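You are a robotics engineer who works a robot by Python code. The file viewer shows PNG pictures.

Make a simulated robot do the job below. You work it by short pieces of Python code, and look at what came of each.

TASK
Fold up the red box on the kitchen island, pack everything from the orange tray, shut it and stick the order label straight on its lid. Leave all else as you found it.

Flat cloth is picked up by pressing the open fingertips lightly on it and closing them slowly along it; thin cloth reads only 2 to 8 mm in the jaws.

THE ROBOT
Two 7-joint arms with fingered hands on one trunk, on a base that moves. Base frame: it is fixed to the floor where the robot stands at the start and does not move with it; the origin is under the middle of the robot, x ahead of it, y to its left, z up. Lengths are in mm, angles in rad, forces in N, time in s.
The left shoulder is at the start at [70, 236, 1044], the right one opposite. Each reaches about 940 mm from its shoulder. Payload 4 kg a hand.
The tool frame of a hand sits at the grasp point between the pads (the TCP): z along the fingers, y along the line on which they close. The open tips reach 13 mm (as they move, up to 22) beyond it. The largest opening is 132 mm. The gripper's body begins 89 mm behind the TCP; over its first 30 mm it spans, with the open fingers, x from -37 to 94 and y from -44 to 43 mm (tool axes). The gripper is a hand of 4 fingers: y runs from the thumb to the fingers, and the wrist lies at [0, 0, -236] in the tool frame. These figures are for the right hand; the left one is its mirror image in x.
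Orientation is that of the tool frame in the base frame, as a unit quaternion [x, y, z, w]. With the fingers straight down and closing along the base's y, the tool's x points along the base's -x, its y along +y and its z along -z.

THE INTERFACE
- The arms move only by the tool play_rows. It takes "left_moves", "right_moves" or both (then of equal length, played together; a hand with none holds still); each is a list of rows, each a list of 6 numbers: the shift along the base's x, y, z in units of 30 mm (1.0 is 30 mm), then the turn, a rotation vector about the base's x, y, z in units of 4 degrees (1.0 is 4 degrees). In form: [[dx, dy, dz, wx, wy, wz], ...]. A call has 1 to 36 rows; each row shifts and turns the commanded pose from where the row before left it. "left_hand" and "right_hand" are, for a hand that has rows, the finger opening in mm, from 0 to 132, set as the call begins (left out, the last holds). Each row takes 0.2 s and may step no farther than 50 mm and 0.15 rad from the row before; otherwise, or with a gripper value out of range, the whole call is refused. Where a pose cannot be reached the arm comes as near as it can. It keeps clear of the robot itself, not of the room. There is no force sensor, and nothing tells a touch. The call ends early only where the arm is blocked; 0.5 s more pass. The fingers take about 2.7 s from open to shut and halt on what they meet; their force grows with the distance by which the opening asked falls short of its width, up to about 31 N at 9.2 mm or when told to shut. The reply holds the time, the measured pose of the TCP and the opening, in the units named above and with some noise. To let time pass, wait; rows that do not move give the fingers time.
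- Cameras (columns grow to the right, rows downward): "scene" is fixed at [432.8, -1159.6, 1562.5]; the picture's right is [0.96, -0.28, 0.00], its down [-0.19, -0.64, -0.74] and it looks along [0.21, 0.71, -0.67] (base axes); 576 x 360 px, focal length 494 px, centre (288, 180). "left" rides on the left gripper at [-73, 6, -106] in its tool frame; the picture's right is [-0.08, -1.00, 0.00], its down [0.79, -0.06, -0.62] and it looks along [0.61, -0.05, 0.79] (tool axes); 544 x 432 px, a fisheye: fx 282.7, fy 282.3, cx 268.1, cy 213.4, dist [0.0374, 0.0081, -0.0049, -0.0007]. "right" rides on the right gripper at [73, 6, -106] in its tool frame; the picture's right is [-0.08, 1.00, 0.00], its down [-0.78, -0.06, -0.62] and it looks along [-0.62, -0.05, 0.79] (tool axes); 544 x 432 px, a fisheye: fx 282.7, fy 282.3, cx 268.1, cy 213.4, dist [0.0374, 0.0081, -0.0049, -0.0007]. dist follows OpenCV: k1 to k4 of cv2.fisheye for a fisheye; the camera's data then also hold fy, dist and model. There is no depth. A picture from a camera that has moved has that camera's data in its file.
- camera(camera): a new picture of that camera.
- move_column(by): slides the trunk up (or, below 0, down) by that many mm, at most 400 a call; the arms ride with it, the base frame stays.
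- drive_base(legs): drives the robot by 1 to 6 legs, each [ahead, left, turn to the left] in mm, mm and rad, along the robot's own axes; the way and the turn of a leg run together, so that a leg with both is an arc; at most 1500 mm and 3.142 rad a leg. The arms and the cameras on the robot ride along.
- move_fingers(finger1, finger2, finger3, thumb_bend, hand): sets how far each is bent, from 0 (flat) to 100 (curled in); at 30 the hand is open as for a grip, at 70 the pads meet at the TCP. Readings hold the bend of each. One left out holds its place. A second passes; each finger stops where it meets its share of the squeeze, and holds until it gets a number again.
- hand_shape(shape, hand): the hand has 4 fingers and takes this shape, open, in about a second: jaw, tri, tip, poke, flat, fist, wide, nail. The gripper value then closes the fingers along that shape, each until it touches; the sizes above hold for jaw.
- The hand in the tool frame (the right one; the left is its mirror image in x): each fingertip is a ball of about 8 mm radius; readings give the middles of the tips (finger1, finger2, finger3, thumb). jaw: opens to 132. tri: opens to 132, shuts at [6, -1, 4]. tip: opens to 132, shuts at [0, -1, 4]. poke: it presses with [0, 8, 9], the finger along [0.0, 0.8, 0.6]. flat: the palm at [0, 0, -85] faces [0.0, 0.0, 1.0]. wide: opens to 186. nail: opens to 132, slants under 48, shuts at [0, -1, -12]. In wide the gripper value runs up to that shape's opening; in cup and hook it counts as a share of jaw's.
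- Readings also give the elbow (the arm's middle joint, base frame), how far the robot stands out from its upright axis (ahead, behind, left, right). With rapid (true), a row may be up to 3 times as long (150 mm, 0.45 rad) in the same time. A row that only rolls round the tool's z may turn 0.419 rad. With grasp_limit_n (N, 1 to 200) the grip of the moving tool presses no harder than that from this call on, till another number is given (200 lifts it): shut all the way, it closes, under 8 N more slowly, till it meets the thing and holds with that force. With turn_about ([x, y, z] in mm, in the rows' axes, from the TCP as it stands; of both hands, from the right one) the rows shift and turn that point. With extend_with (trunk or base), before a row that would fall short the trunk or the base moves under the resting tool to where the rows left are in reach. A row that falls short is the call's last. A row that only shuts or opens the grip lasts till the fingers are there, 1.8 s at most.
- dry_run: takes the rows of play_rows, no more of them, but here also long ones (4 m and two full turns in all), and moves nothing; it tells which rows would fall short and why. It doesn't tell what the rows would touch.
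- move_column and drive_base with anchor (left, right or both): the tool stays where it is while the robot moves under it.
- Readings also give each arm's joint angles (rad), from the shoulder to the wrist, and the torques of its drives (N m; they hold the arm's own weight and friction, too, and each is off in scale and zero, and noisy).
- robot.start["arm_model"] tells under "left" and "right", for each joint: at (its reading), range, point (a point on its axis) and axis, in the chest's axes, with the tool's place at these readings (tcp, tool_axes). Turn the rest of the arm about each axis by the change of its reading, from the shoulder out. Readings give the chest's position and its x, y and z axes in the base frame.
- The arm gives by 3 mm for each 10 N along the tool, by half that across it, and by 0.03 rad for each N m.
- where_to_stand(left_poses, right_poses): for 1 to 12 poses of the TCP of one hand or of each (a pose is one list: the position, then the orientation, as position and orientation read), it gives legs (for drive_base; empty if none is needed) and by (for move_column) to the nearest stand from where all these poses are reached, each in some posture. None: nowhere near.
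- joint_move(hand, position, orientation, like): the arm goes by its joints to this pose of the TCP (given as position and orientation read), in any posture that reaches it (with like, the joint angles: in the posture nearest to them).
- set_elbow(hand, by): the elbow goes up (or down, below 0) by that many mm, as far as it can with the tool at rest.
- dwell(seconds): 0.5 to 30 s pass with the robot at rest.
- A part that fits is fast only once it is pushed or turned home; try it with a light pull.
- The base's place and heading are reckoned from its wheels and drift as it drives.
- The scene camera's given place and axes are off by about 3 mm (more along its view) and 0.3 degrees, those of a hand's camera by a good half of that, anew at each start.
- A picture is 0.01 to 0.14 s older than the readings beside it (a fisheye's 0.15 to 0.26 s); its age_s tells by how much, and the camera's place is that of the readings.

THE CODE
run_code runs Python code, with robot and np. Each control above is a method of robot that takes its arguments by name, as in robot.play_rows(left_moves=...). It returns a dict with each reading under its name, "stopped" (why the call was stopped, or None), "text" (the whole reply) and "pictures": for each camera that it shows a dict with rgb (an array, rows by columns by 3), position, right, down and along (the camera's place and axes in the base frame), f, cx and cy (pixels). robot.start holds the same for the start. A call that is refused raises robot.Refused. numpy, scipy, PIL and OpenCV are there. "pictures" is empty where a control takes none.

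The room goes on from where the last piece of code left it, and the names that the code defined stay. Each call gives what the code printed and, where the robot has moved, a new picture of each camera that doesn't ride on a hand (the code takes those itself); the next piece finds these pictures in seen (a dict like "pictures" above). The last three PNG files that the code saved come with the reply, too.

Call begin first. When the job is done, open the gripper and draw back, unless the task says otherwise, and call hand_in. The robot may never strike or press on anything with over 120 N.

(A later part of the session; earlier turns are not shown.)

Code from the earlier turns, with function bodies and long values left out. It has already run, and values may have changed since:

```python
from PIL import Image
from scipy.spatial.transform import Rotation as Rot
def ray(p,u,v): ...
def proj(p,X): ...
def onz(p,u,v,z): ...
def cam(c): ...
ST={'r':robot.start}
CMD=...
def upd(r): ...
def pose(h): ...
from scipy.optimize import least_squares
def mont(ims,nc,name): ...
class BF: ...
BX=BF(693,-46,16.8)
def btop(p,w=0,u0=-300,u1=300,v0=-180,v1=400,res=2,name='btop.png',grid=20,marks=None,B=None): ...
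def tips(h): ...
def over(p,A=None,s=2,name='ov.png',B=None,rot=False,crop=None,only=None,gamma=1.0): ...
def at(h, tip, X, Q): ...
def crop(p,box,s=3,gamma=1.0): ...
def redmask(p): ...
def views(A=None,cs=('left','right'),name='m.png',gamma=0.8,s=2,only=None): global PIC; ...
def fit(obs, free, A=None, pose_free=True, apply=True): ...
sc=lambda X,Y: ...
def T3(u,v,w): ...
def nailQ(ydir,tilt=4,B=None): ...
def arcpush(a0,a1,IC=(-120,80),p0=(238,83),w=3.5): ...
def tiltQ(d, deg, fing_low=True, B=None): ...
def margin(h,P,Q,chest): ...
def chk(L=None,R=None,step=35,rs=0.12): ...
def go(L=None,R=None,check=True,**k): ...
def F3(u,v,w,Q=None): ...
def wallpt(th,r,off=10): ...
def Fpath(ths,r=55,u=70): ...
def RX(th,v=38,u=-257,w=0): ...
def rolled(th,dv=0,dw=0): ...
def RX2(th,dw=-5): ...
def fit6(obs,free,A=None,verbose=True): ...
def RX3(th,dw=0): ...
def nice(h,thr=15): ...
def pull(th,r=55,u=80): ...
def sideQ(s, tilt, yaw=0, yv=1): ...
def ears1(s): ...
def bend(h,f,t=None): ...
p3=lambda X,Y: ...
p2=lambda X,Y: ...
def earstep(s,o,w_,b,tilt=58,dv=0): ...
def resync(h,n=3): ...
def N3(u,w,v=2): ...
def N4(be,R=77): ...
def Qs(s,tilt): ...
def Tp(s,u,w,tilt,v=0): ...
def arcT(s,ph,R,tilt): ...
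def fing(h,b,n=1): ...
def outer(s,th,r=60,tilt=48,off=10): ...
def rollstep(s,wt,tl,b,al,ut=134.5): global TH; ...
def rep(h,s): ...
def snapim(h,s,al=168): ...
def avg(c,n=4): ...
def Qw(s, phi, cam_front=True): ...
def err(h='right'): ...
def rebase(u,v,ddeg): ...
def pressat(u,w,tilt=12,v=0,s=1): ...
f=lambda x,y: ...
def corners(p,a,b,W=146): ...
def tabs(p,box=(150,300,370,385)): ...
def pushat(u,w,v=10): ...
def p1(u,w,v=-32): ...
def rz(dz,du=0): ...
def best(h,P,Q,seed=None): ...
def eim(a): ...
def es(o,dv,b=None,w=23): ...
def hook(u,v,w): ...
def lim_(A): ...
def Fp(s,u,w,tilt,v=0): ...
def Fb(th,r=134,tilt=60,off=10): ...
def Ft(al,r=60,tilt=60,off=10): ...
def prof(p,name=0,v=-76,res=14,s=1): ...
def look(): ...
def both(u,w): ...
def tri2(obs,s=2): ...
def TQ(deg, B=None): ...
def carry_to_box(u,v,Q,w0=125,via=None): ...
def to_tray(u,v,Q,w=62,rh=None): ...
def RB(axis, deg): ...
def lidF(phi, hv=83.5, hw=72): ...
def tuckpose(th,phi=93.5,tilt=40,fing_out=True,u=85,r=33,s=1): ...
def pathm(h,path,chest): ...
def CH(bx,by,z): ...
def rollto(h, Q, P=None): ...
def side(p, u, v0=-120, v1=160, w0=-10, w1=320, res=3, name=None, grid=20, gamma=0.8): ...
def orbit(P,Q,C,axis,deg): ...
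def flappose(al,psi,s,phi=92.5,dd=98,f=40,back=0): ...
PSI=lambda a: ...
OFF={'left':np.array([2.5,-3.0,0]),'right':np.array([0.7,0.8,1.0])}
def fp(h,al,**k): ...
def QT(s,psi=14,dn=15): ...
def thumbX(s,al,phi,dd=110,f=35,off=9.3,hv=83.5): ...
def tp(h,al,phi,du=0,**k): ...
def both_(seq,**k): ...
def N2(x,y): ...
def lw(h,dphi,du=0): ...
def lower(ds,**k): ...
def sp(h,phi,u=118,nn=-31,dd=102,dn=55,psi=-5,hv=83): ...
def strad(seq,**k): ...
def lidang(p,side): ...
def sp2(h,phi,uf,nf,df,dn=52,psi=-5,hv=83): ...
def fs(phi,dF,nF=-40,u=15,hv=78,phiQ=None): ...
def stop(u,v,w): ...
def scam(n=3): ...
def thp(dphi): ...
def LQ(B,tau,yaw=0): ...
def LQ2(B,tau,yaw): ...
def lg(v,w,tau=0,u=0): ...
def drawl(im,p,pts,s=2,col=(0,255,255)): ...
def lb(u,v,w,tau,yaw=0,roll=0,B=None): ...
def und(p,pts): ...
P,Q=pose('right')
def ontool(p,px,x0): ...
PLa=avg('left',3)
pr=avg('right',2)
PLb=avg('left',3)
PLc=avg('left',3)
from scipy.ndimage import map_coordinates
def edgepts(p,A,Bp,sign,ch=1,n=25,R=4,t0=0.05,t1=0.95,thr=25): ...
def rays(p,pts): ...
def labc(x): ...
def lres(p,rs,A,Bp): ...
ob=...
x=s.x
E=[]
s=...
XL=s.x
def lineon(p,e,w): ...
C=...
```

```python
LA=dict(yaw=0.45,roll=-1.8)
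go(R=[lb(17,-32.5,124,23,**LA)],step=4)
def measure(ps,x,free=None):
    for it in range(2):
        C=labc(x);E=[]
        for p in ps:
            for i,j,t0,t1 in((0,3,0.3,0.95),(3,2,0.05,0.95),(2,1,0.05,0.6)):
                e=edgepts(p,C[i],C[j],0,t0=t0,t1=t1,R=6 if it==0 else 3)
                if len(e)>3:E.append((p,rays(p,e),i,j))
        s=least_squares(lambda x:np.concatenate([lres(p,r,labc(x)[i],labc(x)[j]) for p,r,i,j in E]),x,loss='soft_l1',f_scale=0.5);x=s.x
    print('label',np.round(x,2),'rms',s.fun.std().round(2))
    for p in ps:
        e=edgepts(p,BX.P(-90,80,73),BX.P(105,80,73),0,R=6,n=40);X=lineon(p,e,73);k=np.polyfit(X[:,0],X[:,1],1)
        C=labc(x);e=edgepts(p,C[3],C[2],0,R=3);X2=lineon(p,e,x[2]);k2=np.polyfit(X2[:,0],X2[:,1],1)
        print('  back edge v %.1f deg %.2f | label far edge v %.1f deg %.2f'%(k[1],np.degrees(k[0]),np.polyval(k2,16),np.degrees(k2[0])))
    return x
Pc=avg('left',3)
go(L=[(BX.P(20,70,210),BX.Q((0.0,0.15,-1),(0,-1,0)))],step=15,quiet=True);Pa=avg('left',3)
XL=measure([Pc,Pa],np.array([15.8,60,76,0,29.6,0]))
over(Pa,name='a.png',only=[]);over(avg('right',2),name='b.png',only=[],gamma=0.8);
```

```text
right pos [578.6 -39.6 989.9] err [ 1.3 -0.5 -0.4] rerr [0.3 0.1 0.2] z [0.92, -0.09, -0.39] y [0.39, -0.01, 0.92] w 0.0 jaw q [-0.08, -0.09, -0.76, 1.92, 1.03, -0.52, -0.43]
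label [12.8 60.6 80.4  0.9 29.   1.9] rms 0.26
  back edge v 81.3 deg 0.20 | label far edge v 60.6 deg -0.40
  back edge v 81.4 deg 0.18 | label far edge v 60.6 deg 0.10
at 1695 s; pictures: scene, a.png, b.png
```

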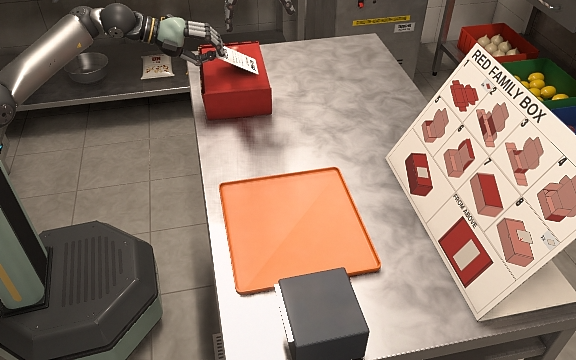

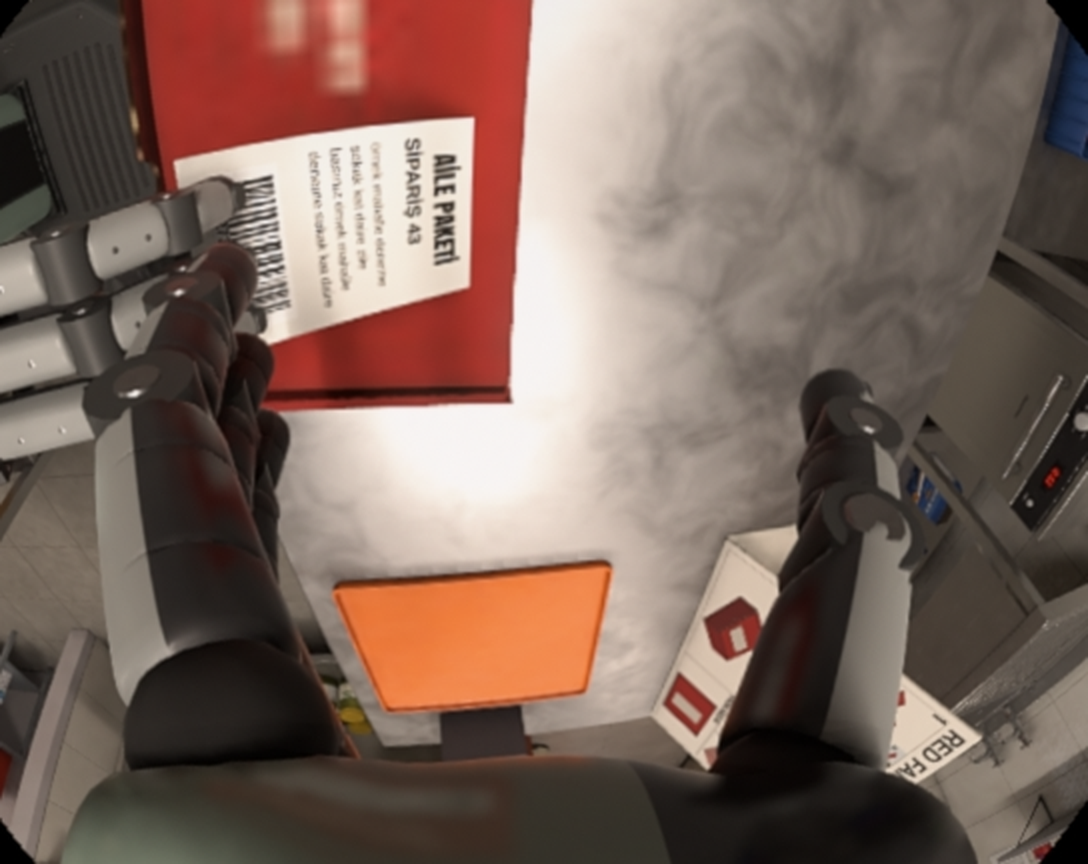

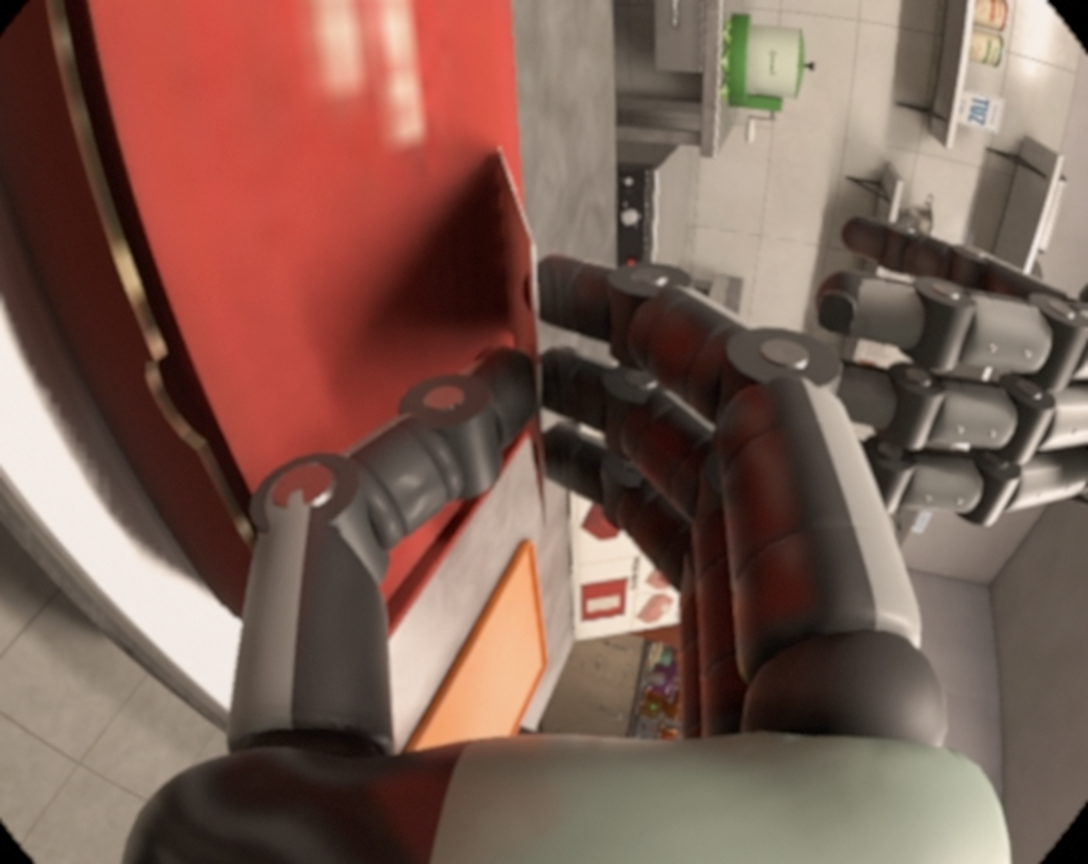

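```python
LA=dict(yaw=0.6,roll=-1.8)
ims=[]
for w in (122,120.5,119,117.5):
    go(R=[lb(18.5,-32.5,w,23,**LA)],step=4,quiet=True)
    p=avg('right',2);ims.append(Image.fromarray((255*(p['rgb']/255.)**0.7).astype(np.uint8)).crop((215,55,285,185)).resize((350,650),Image.LANCZOS));print(w,np.round(BX.inv(tips('right'))[3],1))
mont(ims,4,'m.png')
```

```text
122 [ 20.6 -34.4 116.1]
120.5 [ 20.6 -33.3 114.2]
119 [ 20.3 -34.2 114.5]
117.5 [ 20.5 -35.1 113.1]
at 1698 s; pictures: scene, m.png
```

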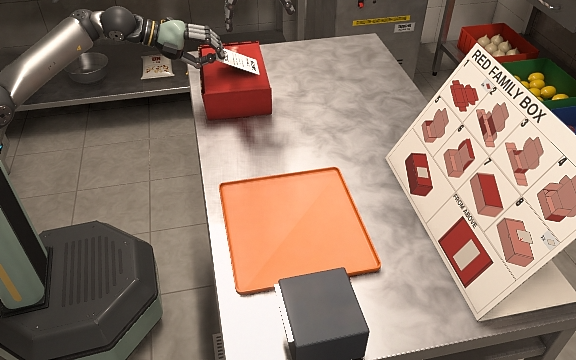

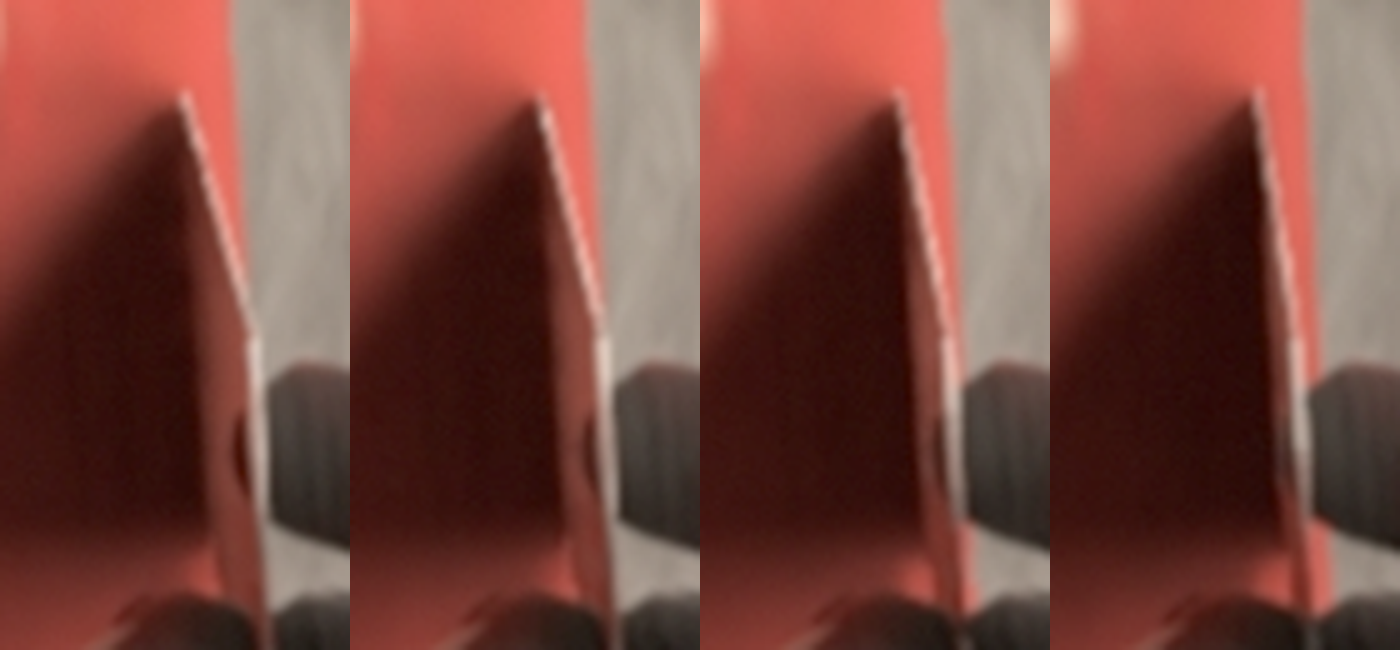

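```python
Pa=avg('left',4)
def onlid(p,w=73):
    e=edgepts(p,BX.P(-90,80,73),BX.P(105,80,73),0,R=6,n=40);X=lineon(p,e,w);k=np.polyfit(X[:,0],X[:,1],1)
    e=edgepts(p,BX.P(-19,61,73),BX.P(52,61,73),0,R=6);X2=lineon(p,e,w);k2=np.polyfit(X2[:,0],X2[:,1],1)
    print('back edge v %.1f deg %.2f | label far edge v %.1f deg %.2f'%(np.polyval(k,16),np.degrees(k[0]),np.polyval(k2,16),np.degrees(k2[0])))
onlid(Pa);btop(Pa,w=73,u0=-70,u1=135,v0=-100,v1=100,res=4,name='m.png',grid=10)
FP=np.array([0,74,5.])
for tl in(15,25,35):
    Q=tiltQ((0,1,0),tl,fing_low=True);P=BX.P(16,53,84)-Q.apply(FP);b=best('left',P,Q);print(tl,None if b is None else (round(b[0],2),np.round(b[1],2)))
```

```text
back edge v 80.8 deg 0.09 | label far edge v 62.7 deg 0.13
15 (np.float64(0.02), array([ 1.6, -0.4, -2.4,  0.5, -0.9,  0.5, -0.6]))
25 (np.float64(0.29), array([ 1.5, -0.1, -1.8,  0.9, -1.1, -0.2, -0.7]))
35 (np.float64(0.43), array([ 1.4,  0. , -1.7,  1.1, -1. , -0.6, -0.7]))
at 1698 s; pictures: m.png
```

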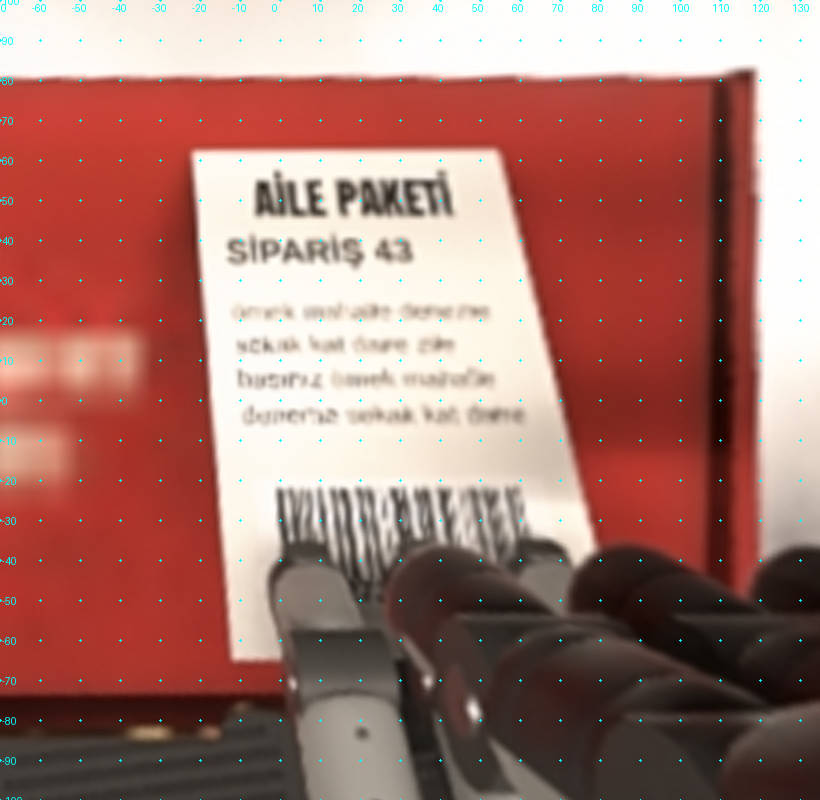

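```python
go(R=[lb(18,-34.7,117.5,23,**LA)],step=2,quiet=True)
Pa=avg('left',3);onlid(Pa)
QP=tiltQ((0,1,0),27,fing_low=True)
OFF['left']=np.array([1.0,0,2.5])
def pin(u,v,w): return BX.P(u,v,w)-QP.apply(FP)+OFF['left'],QP
go(L=[pin(16,58,170)],step=15,quiet=True);nice('left')
go(L=[pin(16,55,120),pin(16,53.5,94)],step=10)
print(np.round(BX.inv(tips('left')),1).tolist())
over(avg('left',2),name='a.png',only=[]);over(avg('right',2),name='b.png',only=[],gamma=0.8);
ps=avg('scene',4); Image.fromarray(ps['rgb']).crop((170,0,310,125)).resize((980,875),Image.LANCZOS).save('s.png')
```

```text
back edge v 80.9 deg 0.07 | label far edge v 61.9 deg 0.16
elbow left -31 [1.78, -0.09, -1.96, 1.03, -1.07, -0.02, -0.52]
left pos [729.4 -55.2 995. ] err [ 0.4  0.4 -1.6] rerr [-0.2  0.1 -0. ] z [0.45, -0.05, -0.89] y [-0.89, 0.1, -0.45] w 131.0 jaw q [1.65, -0.1, -2.02, 1.0, -0.97, -0.1, -0.53]
[[-7.7, 55.2, 94.9], [15.3, 54.8, 95.2], [38.7, 54.7, 95.6], [15.3, 187.8, 164.0]]
at 1703 s; pictures: scene, a.png, b.png, s.png
```

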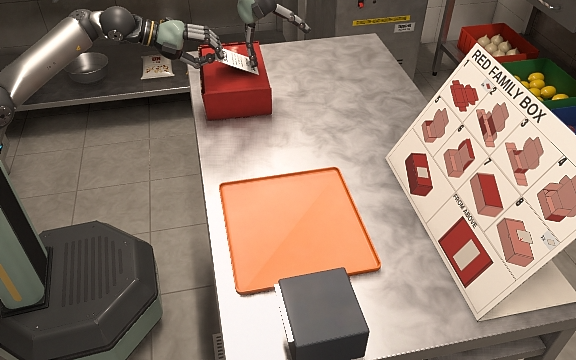

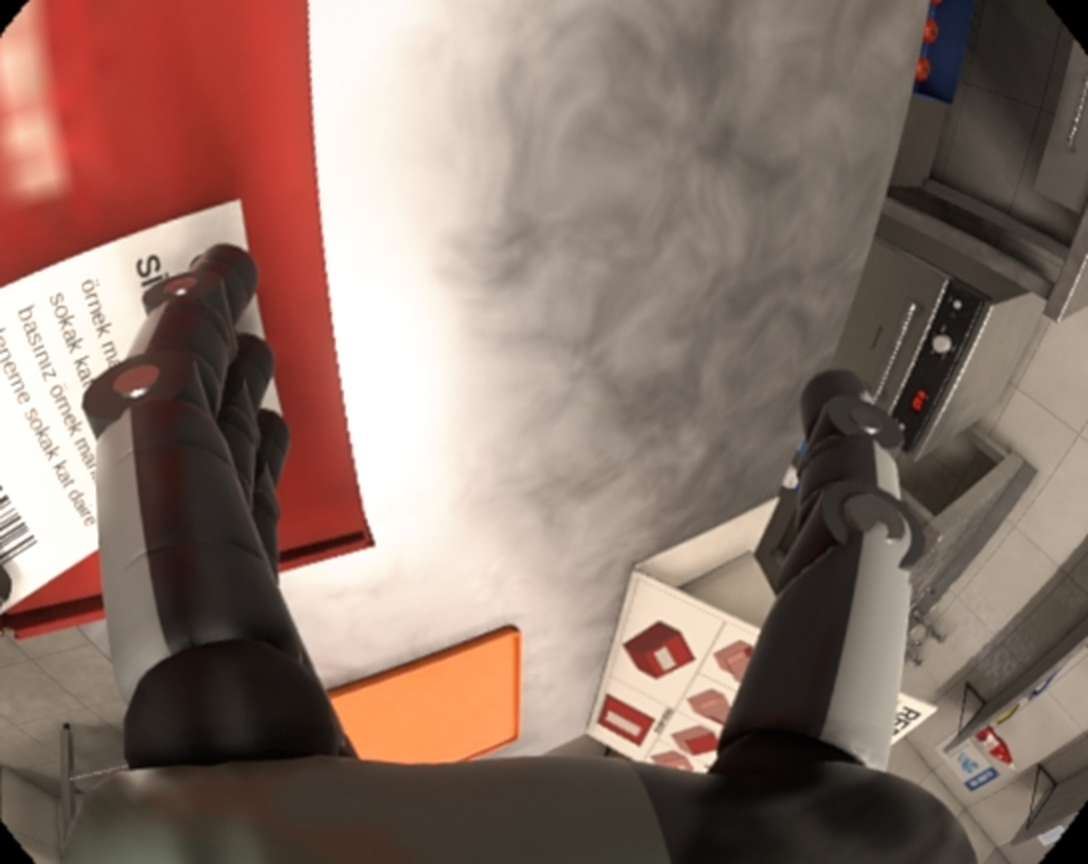

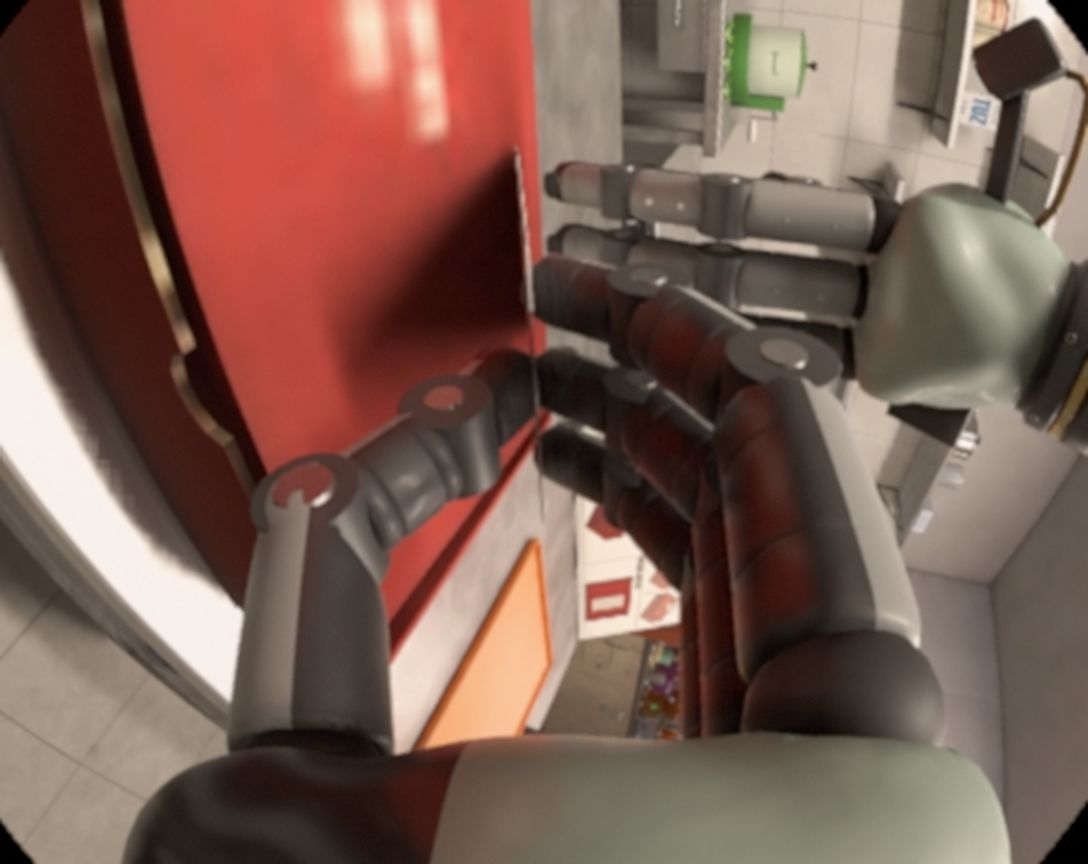

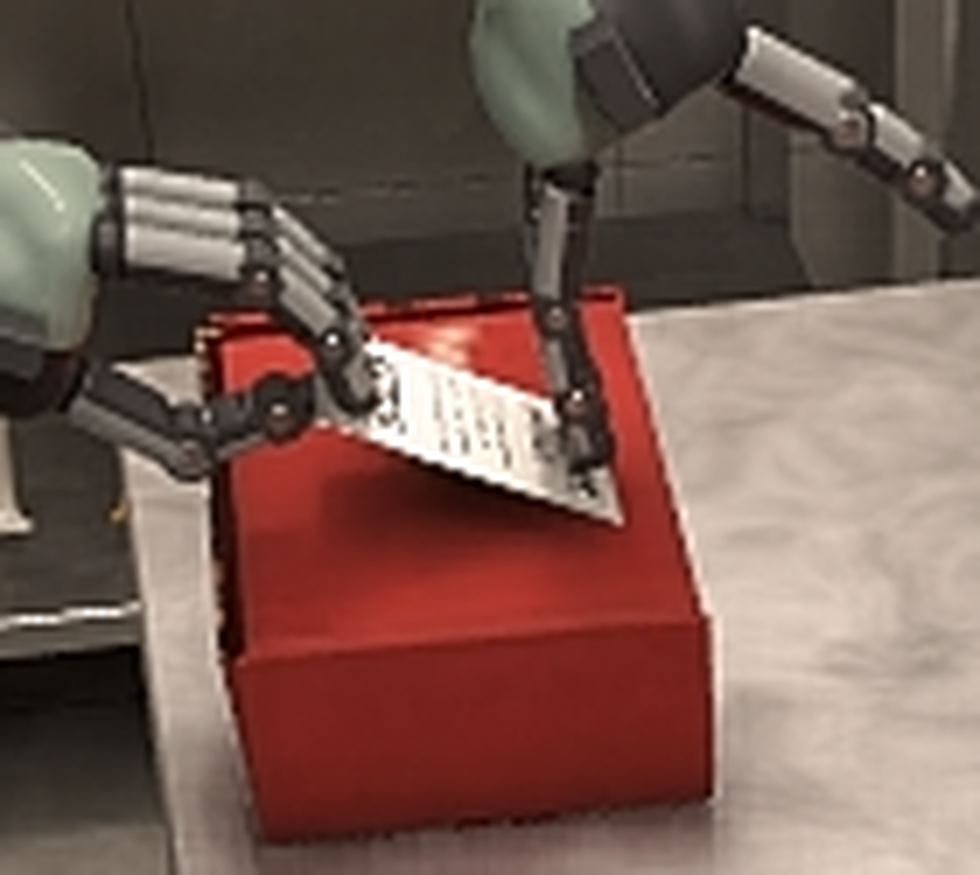

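```python
ims=[]
for w in (89,87,85.5,84):
    go(L=[pin(16,53,w)],step=3,quiet=True)
    p=avg('right',2);ims.append(Image.fromarray((255*(p['rgb']/255.)**0.7).astype(np.uint8)).crop((235,60,305,160)).resize((350,500),Image.LANCZOS));print(w,np.round(BX.inv(tips('left'))[:3],1).tolist(),np.round(ST['r']['left_joint torques'][:4],1))
mont(ims,4,'m.png')
```

```text
89 [[-8.6, 53.2, 90.4], [14.4, 52.9, 90.7], [37.8, 52.7, 91.1]] [23.2  1.4  5.6 -3.4]
87 [[-9.0, 53.7, 86.9], [14.0, 53.3, 87.2], [37.4, 53.2, 87.6]] [23.3  1.2  5.6 -3.2]
85.5 [[-9.0, 54.2, 86.4], [14.0, 53.8, 86.7], [37.4, 53.7, 87.1]] [22.4  1.   5.  -2.7]
84 [[-7.9, 54.4, 88.1], [15.2, 53.9, 88.0], [37.8, 54.4, 88.0]] [20.5  1.   4.6 -2.5]
at 1705 s; pictures: scene, m.png
```

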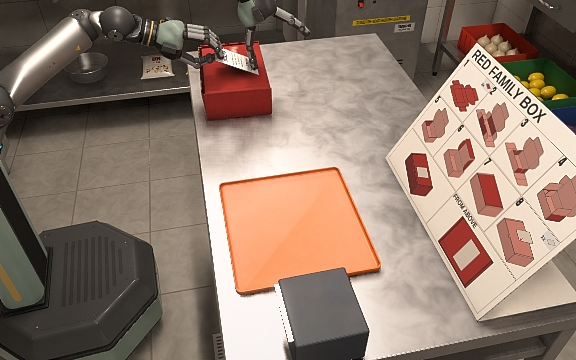

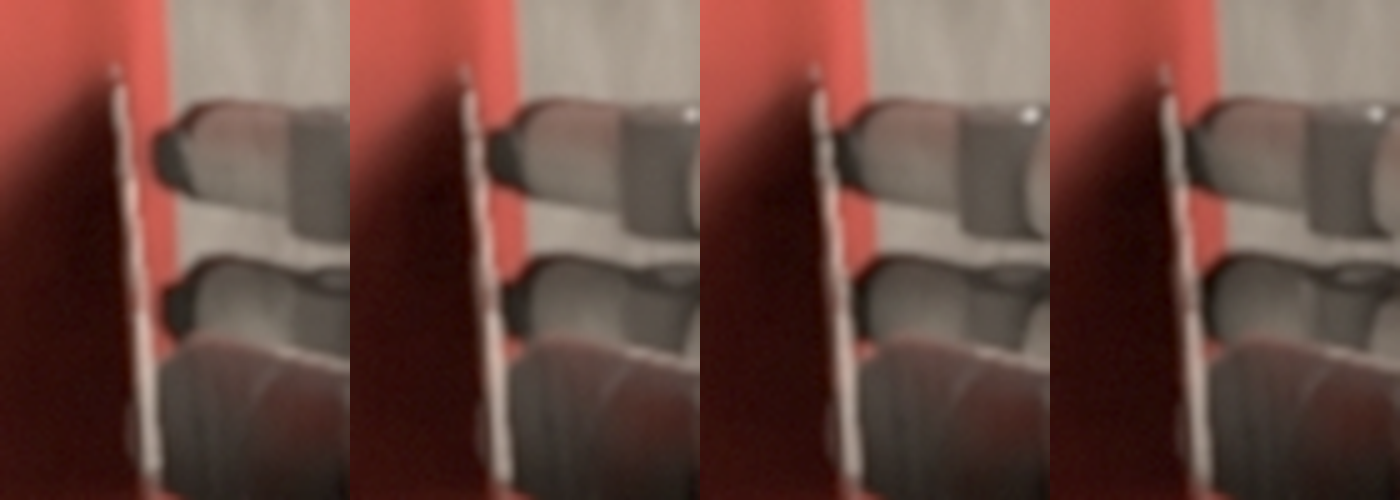

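```python
upd(robot.move_fingers(hand='right',finger1=54,finger2=54,finger3=54)); print(ST['r']['right_bend'],ST['r']['right_fingertips'])
TH=np.array([0,-9.,3.3]); P,Q=CMD['right']; X0=BX.inv(P+Q.apply(TH)); print(X0)
FE=np.array([62.,73.]); r0=np.hypot(*(X0[1:]-FE)); a0=np.degrees(np.arctan2(X0[2]-73,62-X0[1])); print(r0,a0)
def thu(v,w,tau): Q=lb(0,0,0,tau,**LA)[1]; return BX.P(X0[0],v,w)-Q.apply(TH),Q
def arcp(a,tau): return thu(62-r0*np.cos(np.radians(a)),73+r0*np.sin(np.radians(a)),tau)
N=6;Rs=[arcp(a0+(8-a0)*k/N,23+17*k/N) for k in range(1,N+1)];Ls=[pin(16,53,84-2.8*k/N) for k in range(1,N+1)]
go(R=Rs,L=Ls,step=5,rs=0.05)
print(np.round(BX.inv(tips('right'))[3],1),np.round(BX.inv(tips('left'))[:3],1).tolist(),np.round(ST['r']['left_joint torques'][:4],1))
p=avg('left',2);over(p,name='a.png',only=[]);over(avg('right',2),name='b.png',only=[],gamma=0.8);
ps=avg('scene',4); Image.fromarray(ps['rgb']).crop((170,0,310,125)).resize((980,875),Image.LANCZOS).save('s.png')
```

```text
[63.0, 62.0, 62.0, 70.0] [[23.2, 19.9, 4.1], [0.1, 21.3, 7.0], [-23.5, 21.2, 5.8], [-0.2, -8.6, 3.2]]
[ 18.2 -37.1 112.2]
106.6306078376667 21.593358607997303
left pos [728.7 -53.4 984. ] err [0.2 2.1 0.2] rerr [0.1 0.6 0. ] z [0.44, -0.05, -0.9] y [-0.89, 0.1, -0.44] w 131.8 jaw q [1.62, -0.12, -2.03, 0.98, -0.96, -0.1, -0.54]
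right pos [571.9 -40.8 957. ] err [ 0.6 -1.4 -1.9] rerr [-0.1  0.1  0.1] z [0.76, -0.08, -0.64] y [0.64, -0.03, 0.76] w 30.8 fingers q [0.07, -0.12, -0.77, 1.89, 1.31, -0.87, -0.63]
[ 19.8 -42.7  86.4] [[-8.5, 52.5, 84.2], [13.7, 53.0, 84.8], [36.7, 55.1, 85.1]] [20.2  1.3  4.2 -1.8]
at 1708 s; pictures: scene, a.png, b.png, s.png
```

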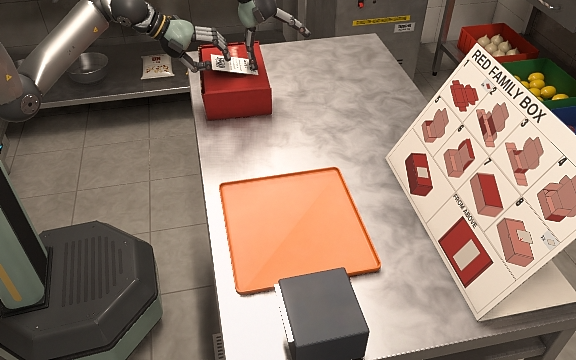

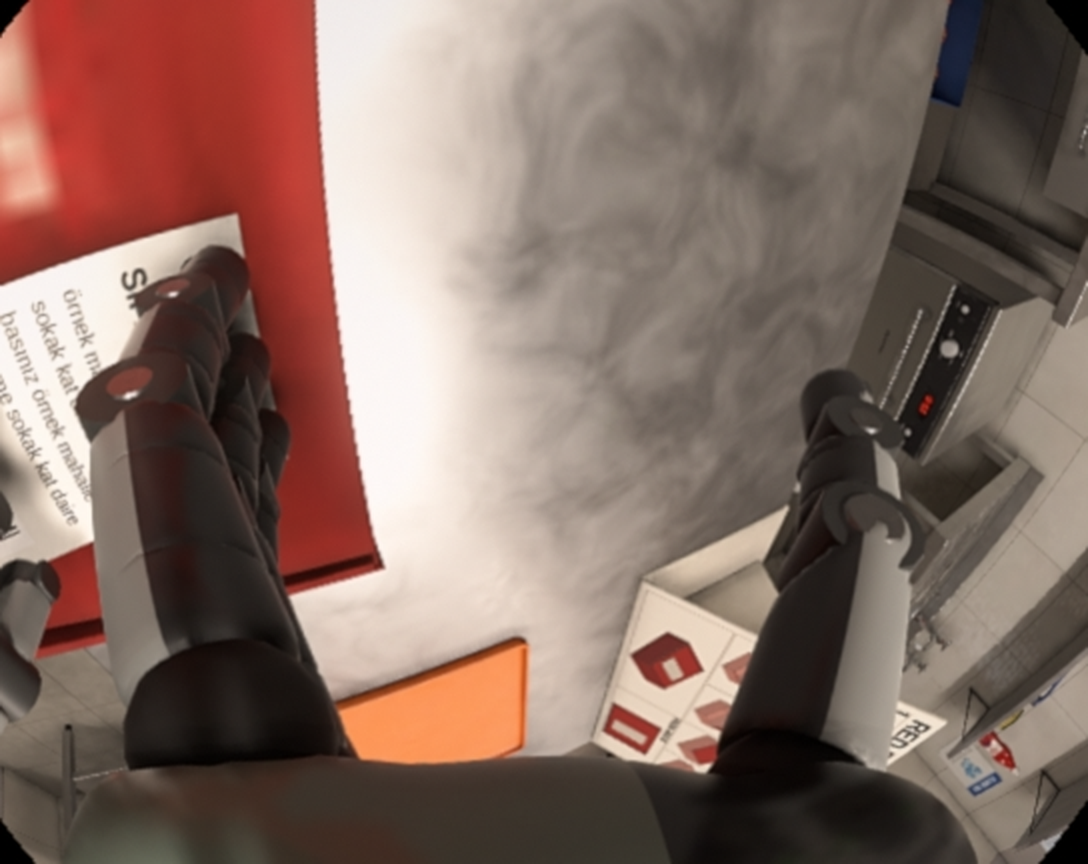

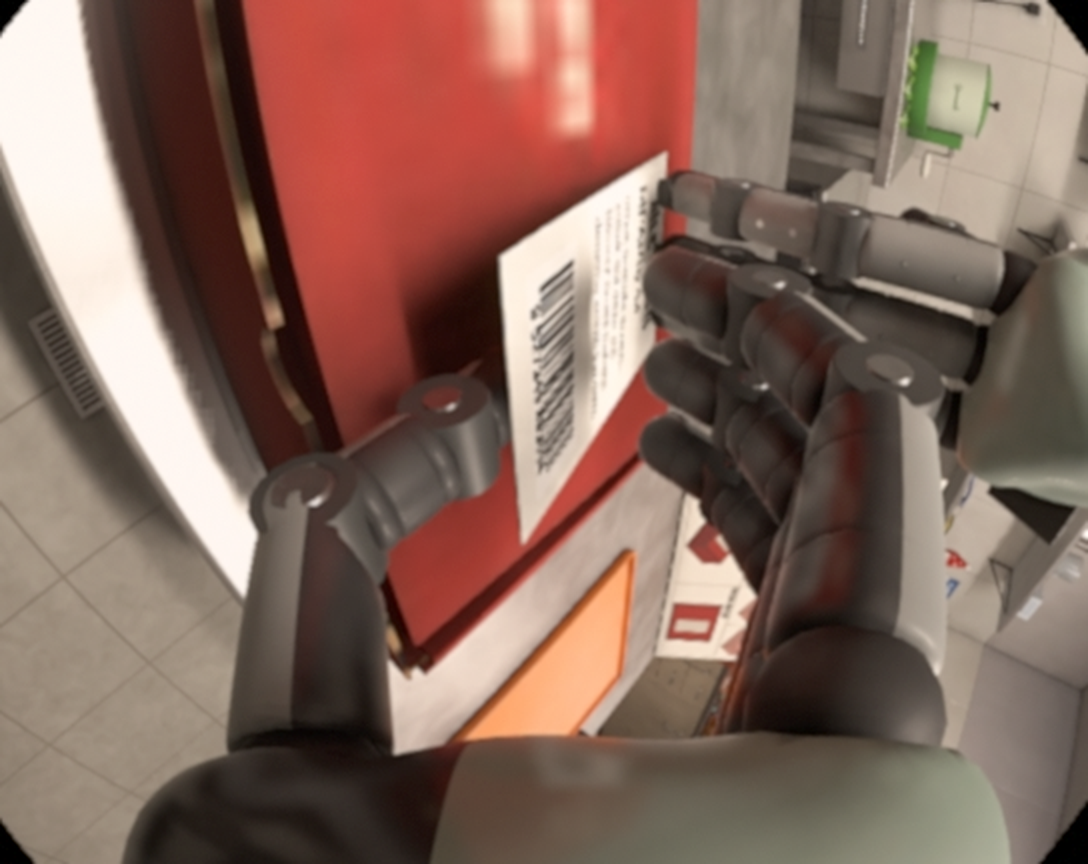

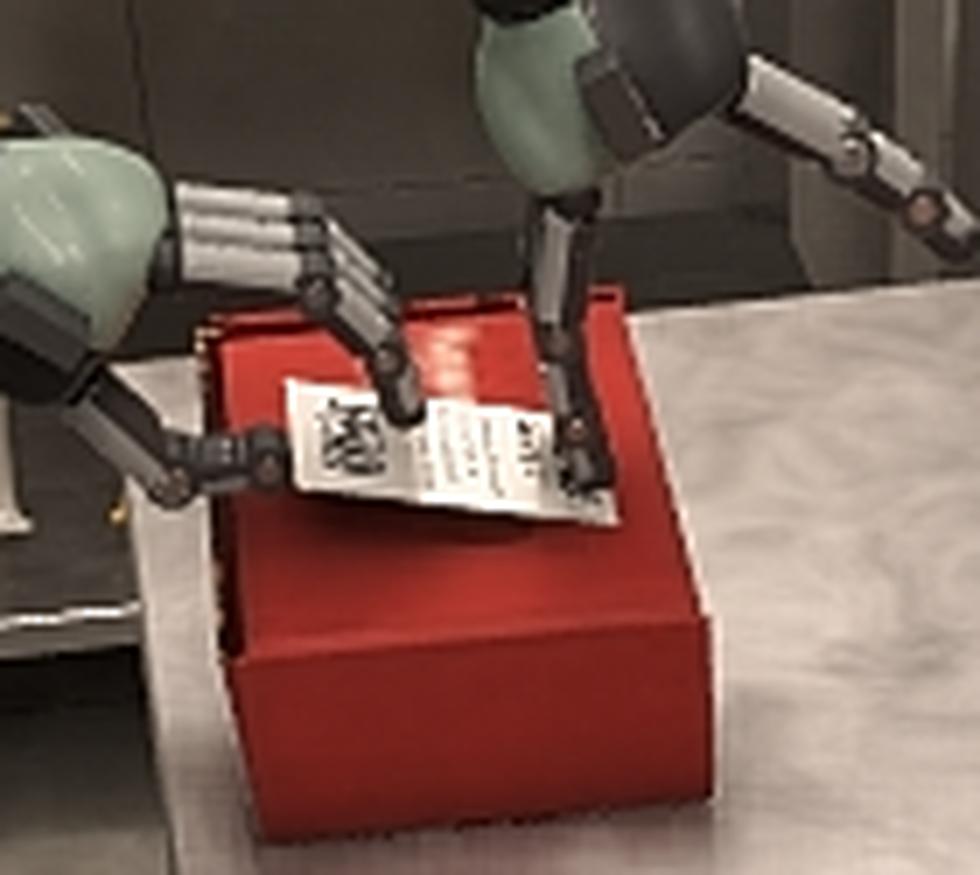

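```python
pL=avg('left',3);pR=avg('right',3)
ob=[(pL,3,(237,214)),(pR,3,(667,152)),(pR,0,(499,259)),(pR,1,(523,542))]
def f_(x):
    xx=np.array([x[0],x[1],x[4],x[2],x[3],0]);return np.r_[np.concatenate([proj(p,labc(xx)[i])[0]-N2(*q) for p,i,q in ob]),0.3*(x[4]-73)]
s=least_squares(f_,[16,60,0,12,73]);print(np.round(s.x,2),np.round(s.fun,1))
x=s.x;xx=np.array([x[0],x[1],x[4],x[2],x[3],0]);C=labc(xx)
for nm,p,i,j,t0,t1 in(('L left edge',pL,0,3,0.55,0.97),('R left edge',pR,0,3,0.05,0.9),('R near edge',pR,0,1,0.03,0.97),('R right edge',pR,1,2,0.03,0.6)):
    e=edgepts(p,C[i],C[j],0,t0=t0,t1=t1,R=5);nrm=np.cross(C[1]-C[0],C[3]-C[0]);X=[]
    for q in e:
        o,d=ray(p,*q);X.append(o+d*((C[0]-o)@nrm)/(d@nrm))
    X=BX.inv(np.array(X))
    if (i,j)==(0,1): k=np.polyfit(X[:,0],X[:,1],1);print(nm,np.degrees(k[0]).round(2),k[1].round(1),len(e))
    else: k=np.polyfit(X[:,1],X[:,0],1);print(nm,-np.degrees(k[0]).round(2),k[1].round(1),len(e))
for p in(pL,):
    e=edgepts(p,BX.P(-50,80,73),BX.P(105,80,73),0,R=6,n=40);X=lineon(p,e,73);k=np.polyfit(X[:,0],X[:,1],1);print('back',np.degrees(k[0]).round(2),k[1].round(1))
e=edgepts(pR,BX.P(-50,-74,71),BX.P(0,-74,71),0,R=6,n=40,thr=8);X=lineon(pR,e,71);k=np.polyfit(X[:,0],X[:,1],1);print('front',np.degrees(k[0]).round(2),k[1].round(1))
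```

```text
[19.8 58.   1.6 13.3 72.1] [-1.2  3.6 -0.5 -2.6 -0.4 -0.1  1.4 -2.3 -0.3]
L left edge 0.71 -19.5 4
R left edge 0.65 -16.3 25
R near edge -0.16 -54.0 25
R right edge 1.1 61.1 25
back 0.23 79.6
Traceback (most recent call last):
  File "code280", line 16, in <module>
    e=edgepts(pR,BX.P(-50,-74,71),BX.P(0,-74,71),0,R=6,n=40,thr=8);X=lineon(pR,e,71);k=np.polyfit(X[:,0],X[:,1],1);print('front',np.degrees(k[0]).round(2),k[1].round(1))
                                                                     ~~~~~~^^^^^^^^^
  File "code273", line 30, in lineon
    X=BX.inv(np.array([onz(p,*q,BX.z+w) for q in e]));return X
  File "code18", line 12, in inv
    def inv(s,X): return (np.array(X)-s.o)@s.M
                          ~~~~~~~~~~~^~~~
ValueError: operands could not be broadcast together with shapes (0,) (3,)
at 1708 s; pictures: none, as the robot has not moved
```

```python
v0=62-r0*np.cos(np.radians(8));w0=73+r0*np.sin(np.radians(8))
go(R=[thu(v0-5*k,w0+0.2*k,40) for k in range(1,7)],L=[pin(16,53,81.2-0.25*k) for k in range(1,7)],step=3)
print(np.round(BX.inv(tips('right'))[3],1),np.round(BX.inv(tips('left'))[:3],1).tolist(),np.round(ST['r']['left_joint torques'][:4],1))
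pL=avg('left',2);over(pL,name='a.png',only=[]);pR=avg('right',2);over(pR,name='b.png',only=[],gamma=0.8);
mont([btop(p,w=72.5,u0=-70,u1=135,v0=-100,v1=100,res=3,name=None,grid=10) for p in(pL,pR)],2,'m.png')
```

```text
left pos [727.9 -54.8 982.7] err [-0.6  0.7  0.4] rerr [-0.2  0.4  0.1] z [0.44, -0.05, -0.89] y [-0.89, 0.1, -0.45] w 131.5 jaw q [1.62, -0.11, -2.03, 0.98, -0.96, -0.1, -0.54]
right pos [542.5 -38.3 959.8] err [ 1.  -2.4 -0.3] rerr [-0.1  0.1  0.2] z [0.76, -0.08, -0.64] y [0.64, -0.03, 0.76] w 32.5 fingers q [0.01, -0.12, -0.82, 1.96, 1.38, -0.83, -0.69]
[ 20.7 -72.2  89.2] [[-7.5, 53.0, 83.2], [15.6, 54.0, 82.3], [38.3, 54.6, 83.6]] [21.3  1.1  4.7 -3.3]
at 1711 s; pictures: scene, a.png, b.png, m.png
```

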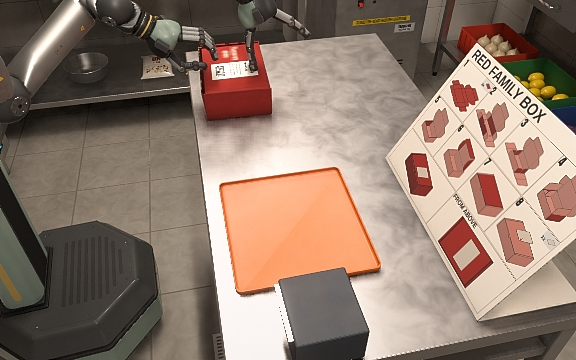

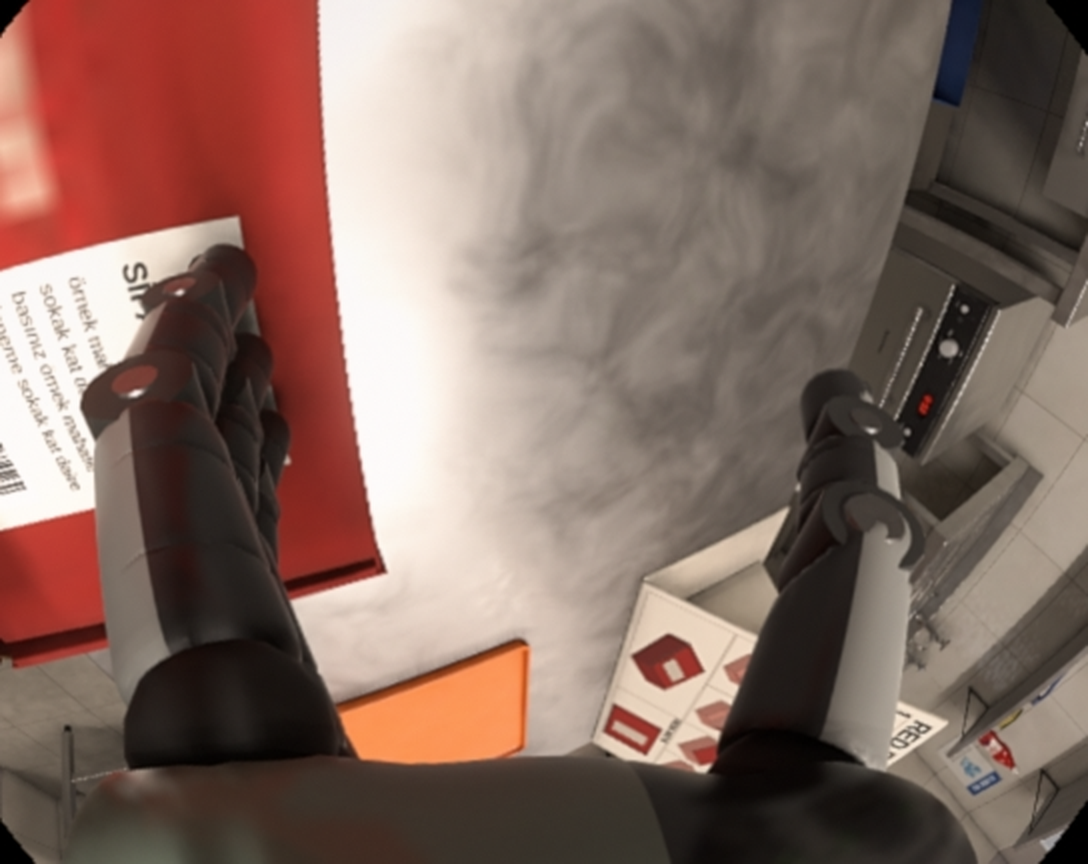

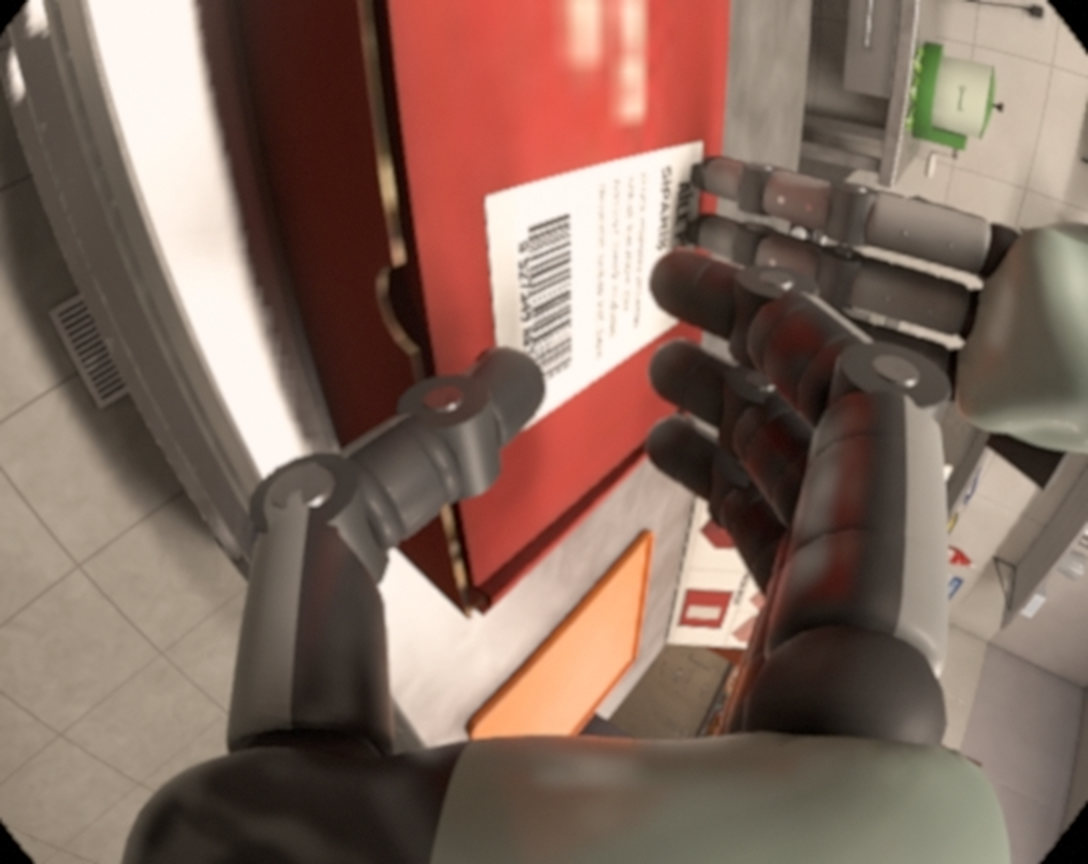

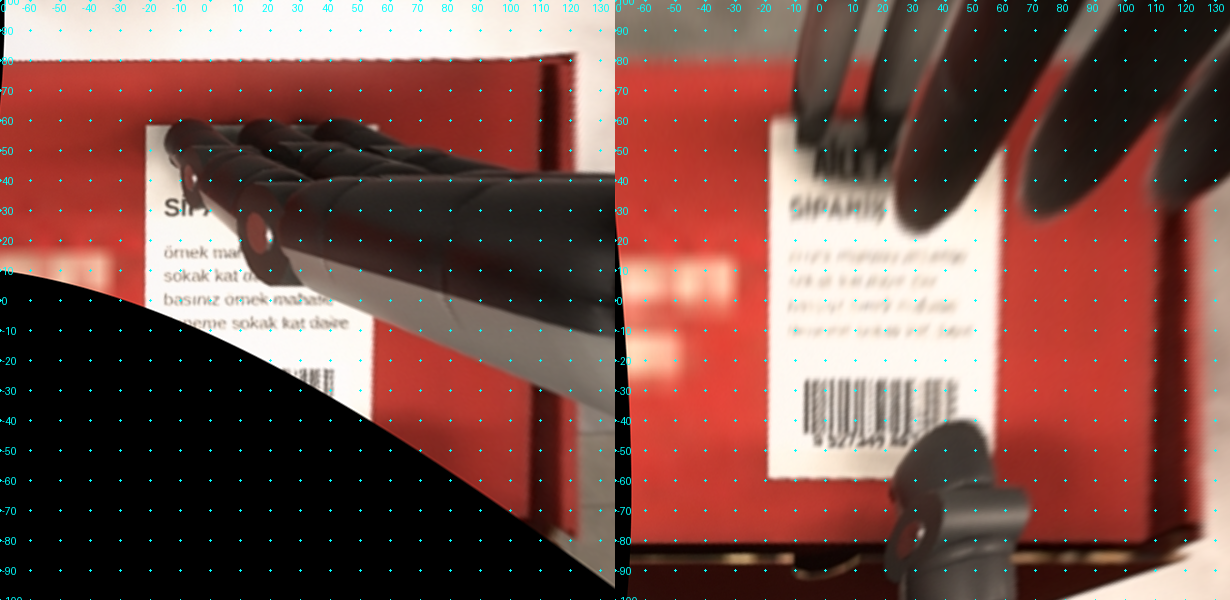

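```python
go(R=[thu(-85,110,40),thu(-90,150,40)],L=[pin(16,53,90),pin(16,53,110)],step=8,quiet=True)
go(R=[(BX.P(170,-50,190),LQ2(BX,45,10))],step=20,quiet=True);nice('right')
upd(robot.hand_shape(shape='jaw',hand='right'))
go(L=[(BX.P(-10,20,190),BX.Q((0.0,0.1,-1),(0,-1,0)))],step=15,quiet=True);nice('left')
def labelcheck(p,name='m.png'):
    wz=lambda v:73-(80-v)*0.018
    def L(A,Bp,kind,R=6,thr=20):
        e=edgepts(p,BX.P(*A,wz(A[1])),BX.P(*Bp,wz(Bp[1])),0,R=R,n=30,thr=thr)
        if len(e)<5: return None
        n=np.cross(BX.u,BX.D(0,1,0.018));X=[]
        for q in e:
            o,d=ray(p,*q);X.append(o+d*((BX.P(0,80,73)-o)@n)/(d@n))
        X=BX.inv(np.array(X))
        if kind=='u': k=np.polyfit(X[:,0],X[:,1],1);return round(float(np.polyval(k,16)),1),round(float(np.degrees(k[0])),2),len(e)
        k=np.polyfit(X[:,1],X[:,0],1);return round(float(np.polyval(k,2)),1),round(float(-np.degrees(k[0])),2),len(e)
    print('box back',L((-80,80),(100,80),'u'),'lid front',L((-80,-75),(100,-75),'u',R=3,thr=5))
    print('label far',L((-18,59),(50,59),'u'),'near',L((-18,-54),(50,-54),'u'),'left',L((-22,-48),(-22,52),'v'),'right',L((54,-48),(54,52),'v'))
    btop(p,w=72,u0=-140,u1=140,v0=-100,v1=100,res=4,name=name,grid=20)
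p=avg('left',4);labelcheck(p);over(p,name='a.png',only=[]);
```

```text
DRY: ["right hand would fall short: row 1, 2, 3 (row 1: the arm would meet the robot's body; short by 12.0 mm and 0.0 rad; another posture of the arm reaches the last pose; with extend_with the robot looks for a place from which the rows are in reach)"]
Traceback (most recent call last):
  File "code282", line 1, in <module>
    go(R=[thu(-85,110,40),thu(-90,150,40)],L=[pin(16,53,90),pin(16,53,110)],step=8,quiet=True)
    ~~^^^^^^^^^^^^^^^^^^^^^^^^^^^^^^^^^^^^^^^^^^^^^^^^^^^^^^^^^^^^^^^^^^^^^^^^^^^^^^^^^^^^^^^^
  File "code41", line 13, in go
    if check and not chk(L,R): raise Short('dry')
                               ^^^^^^^^^^^^^^^^^^
Short: dry
at 1711 s; pictures: scene
```

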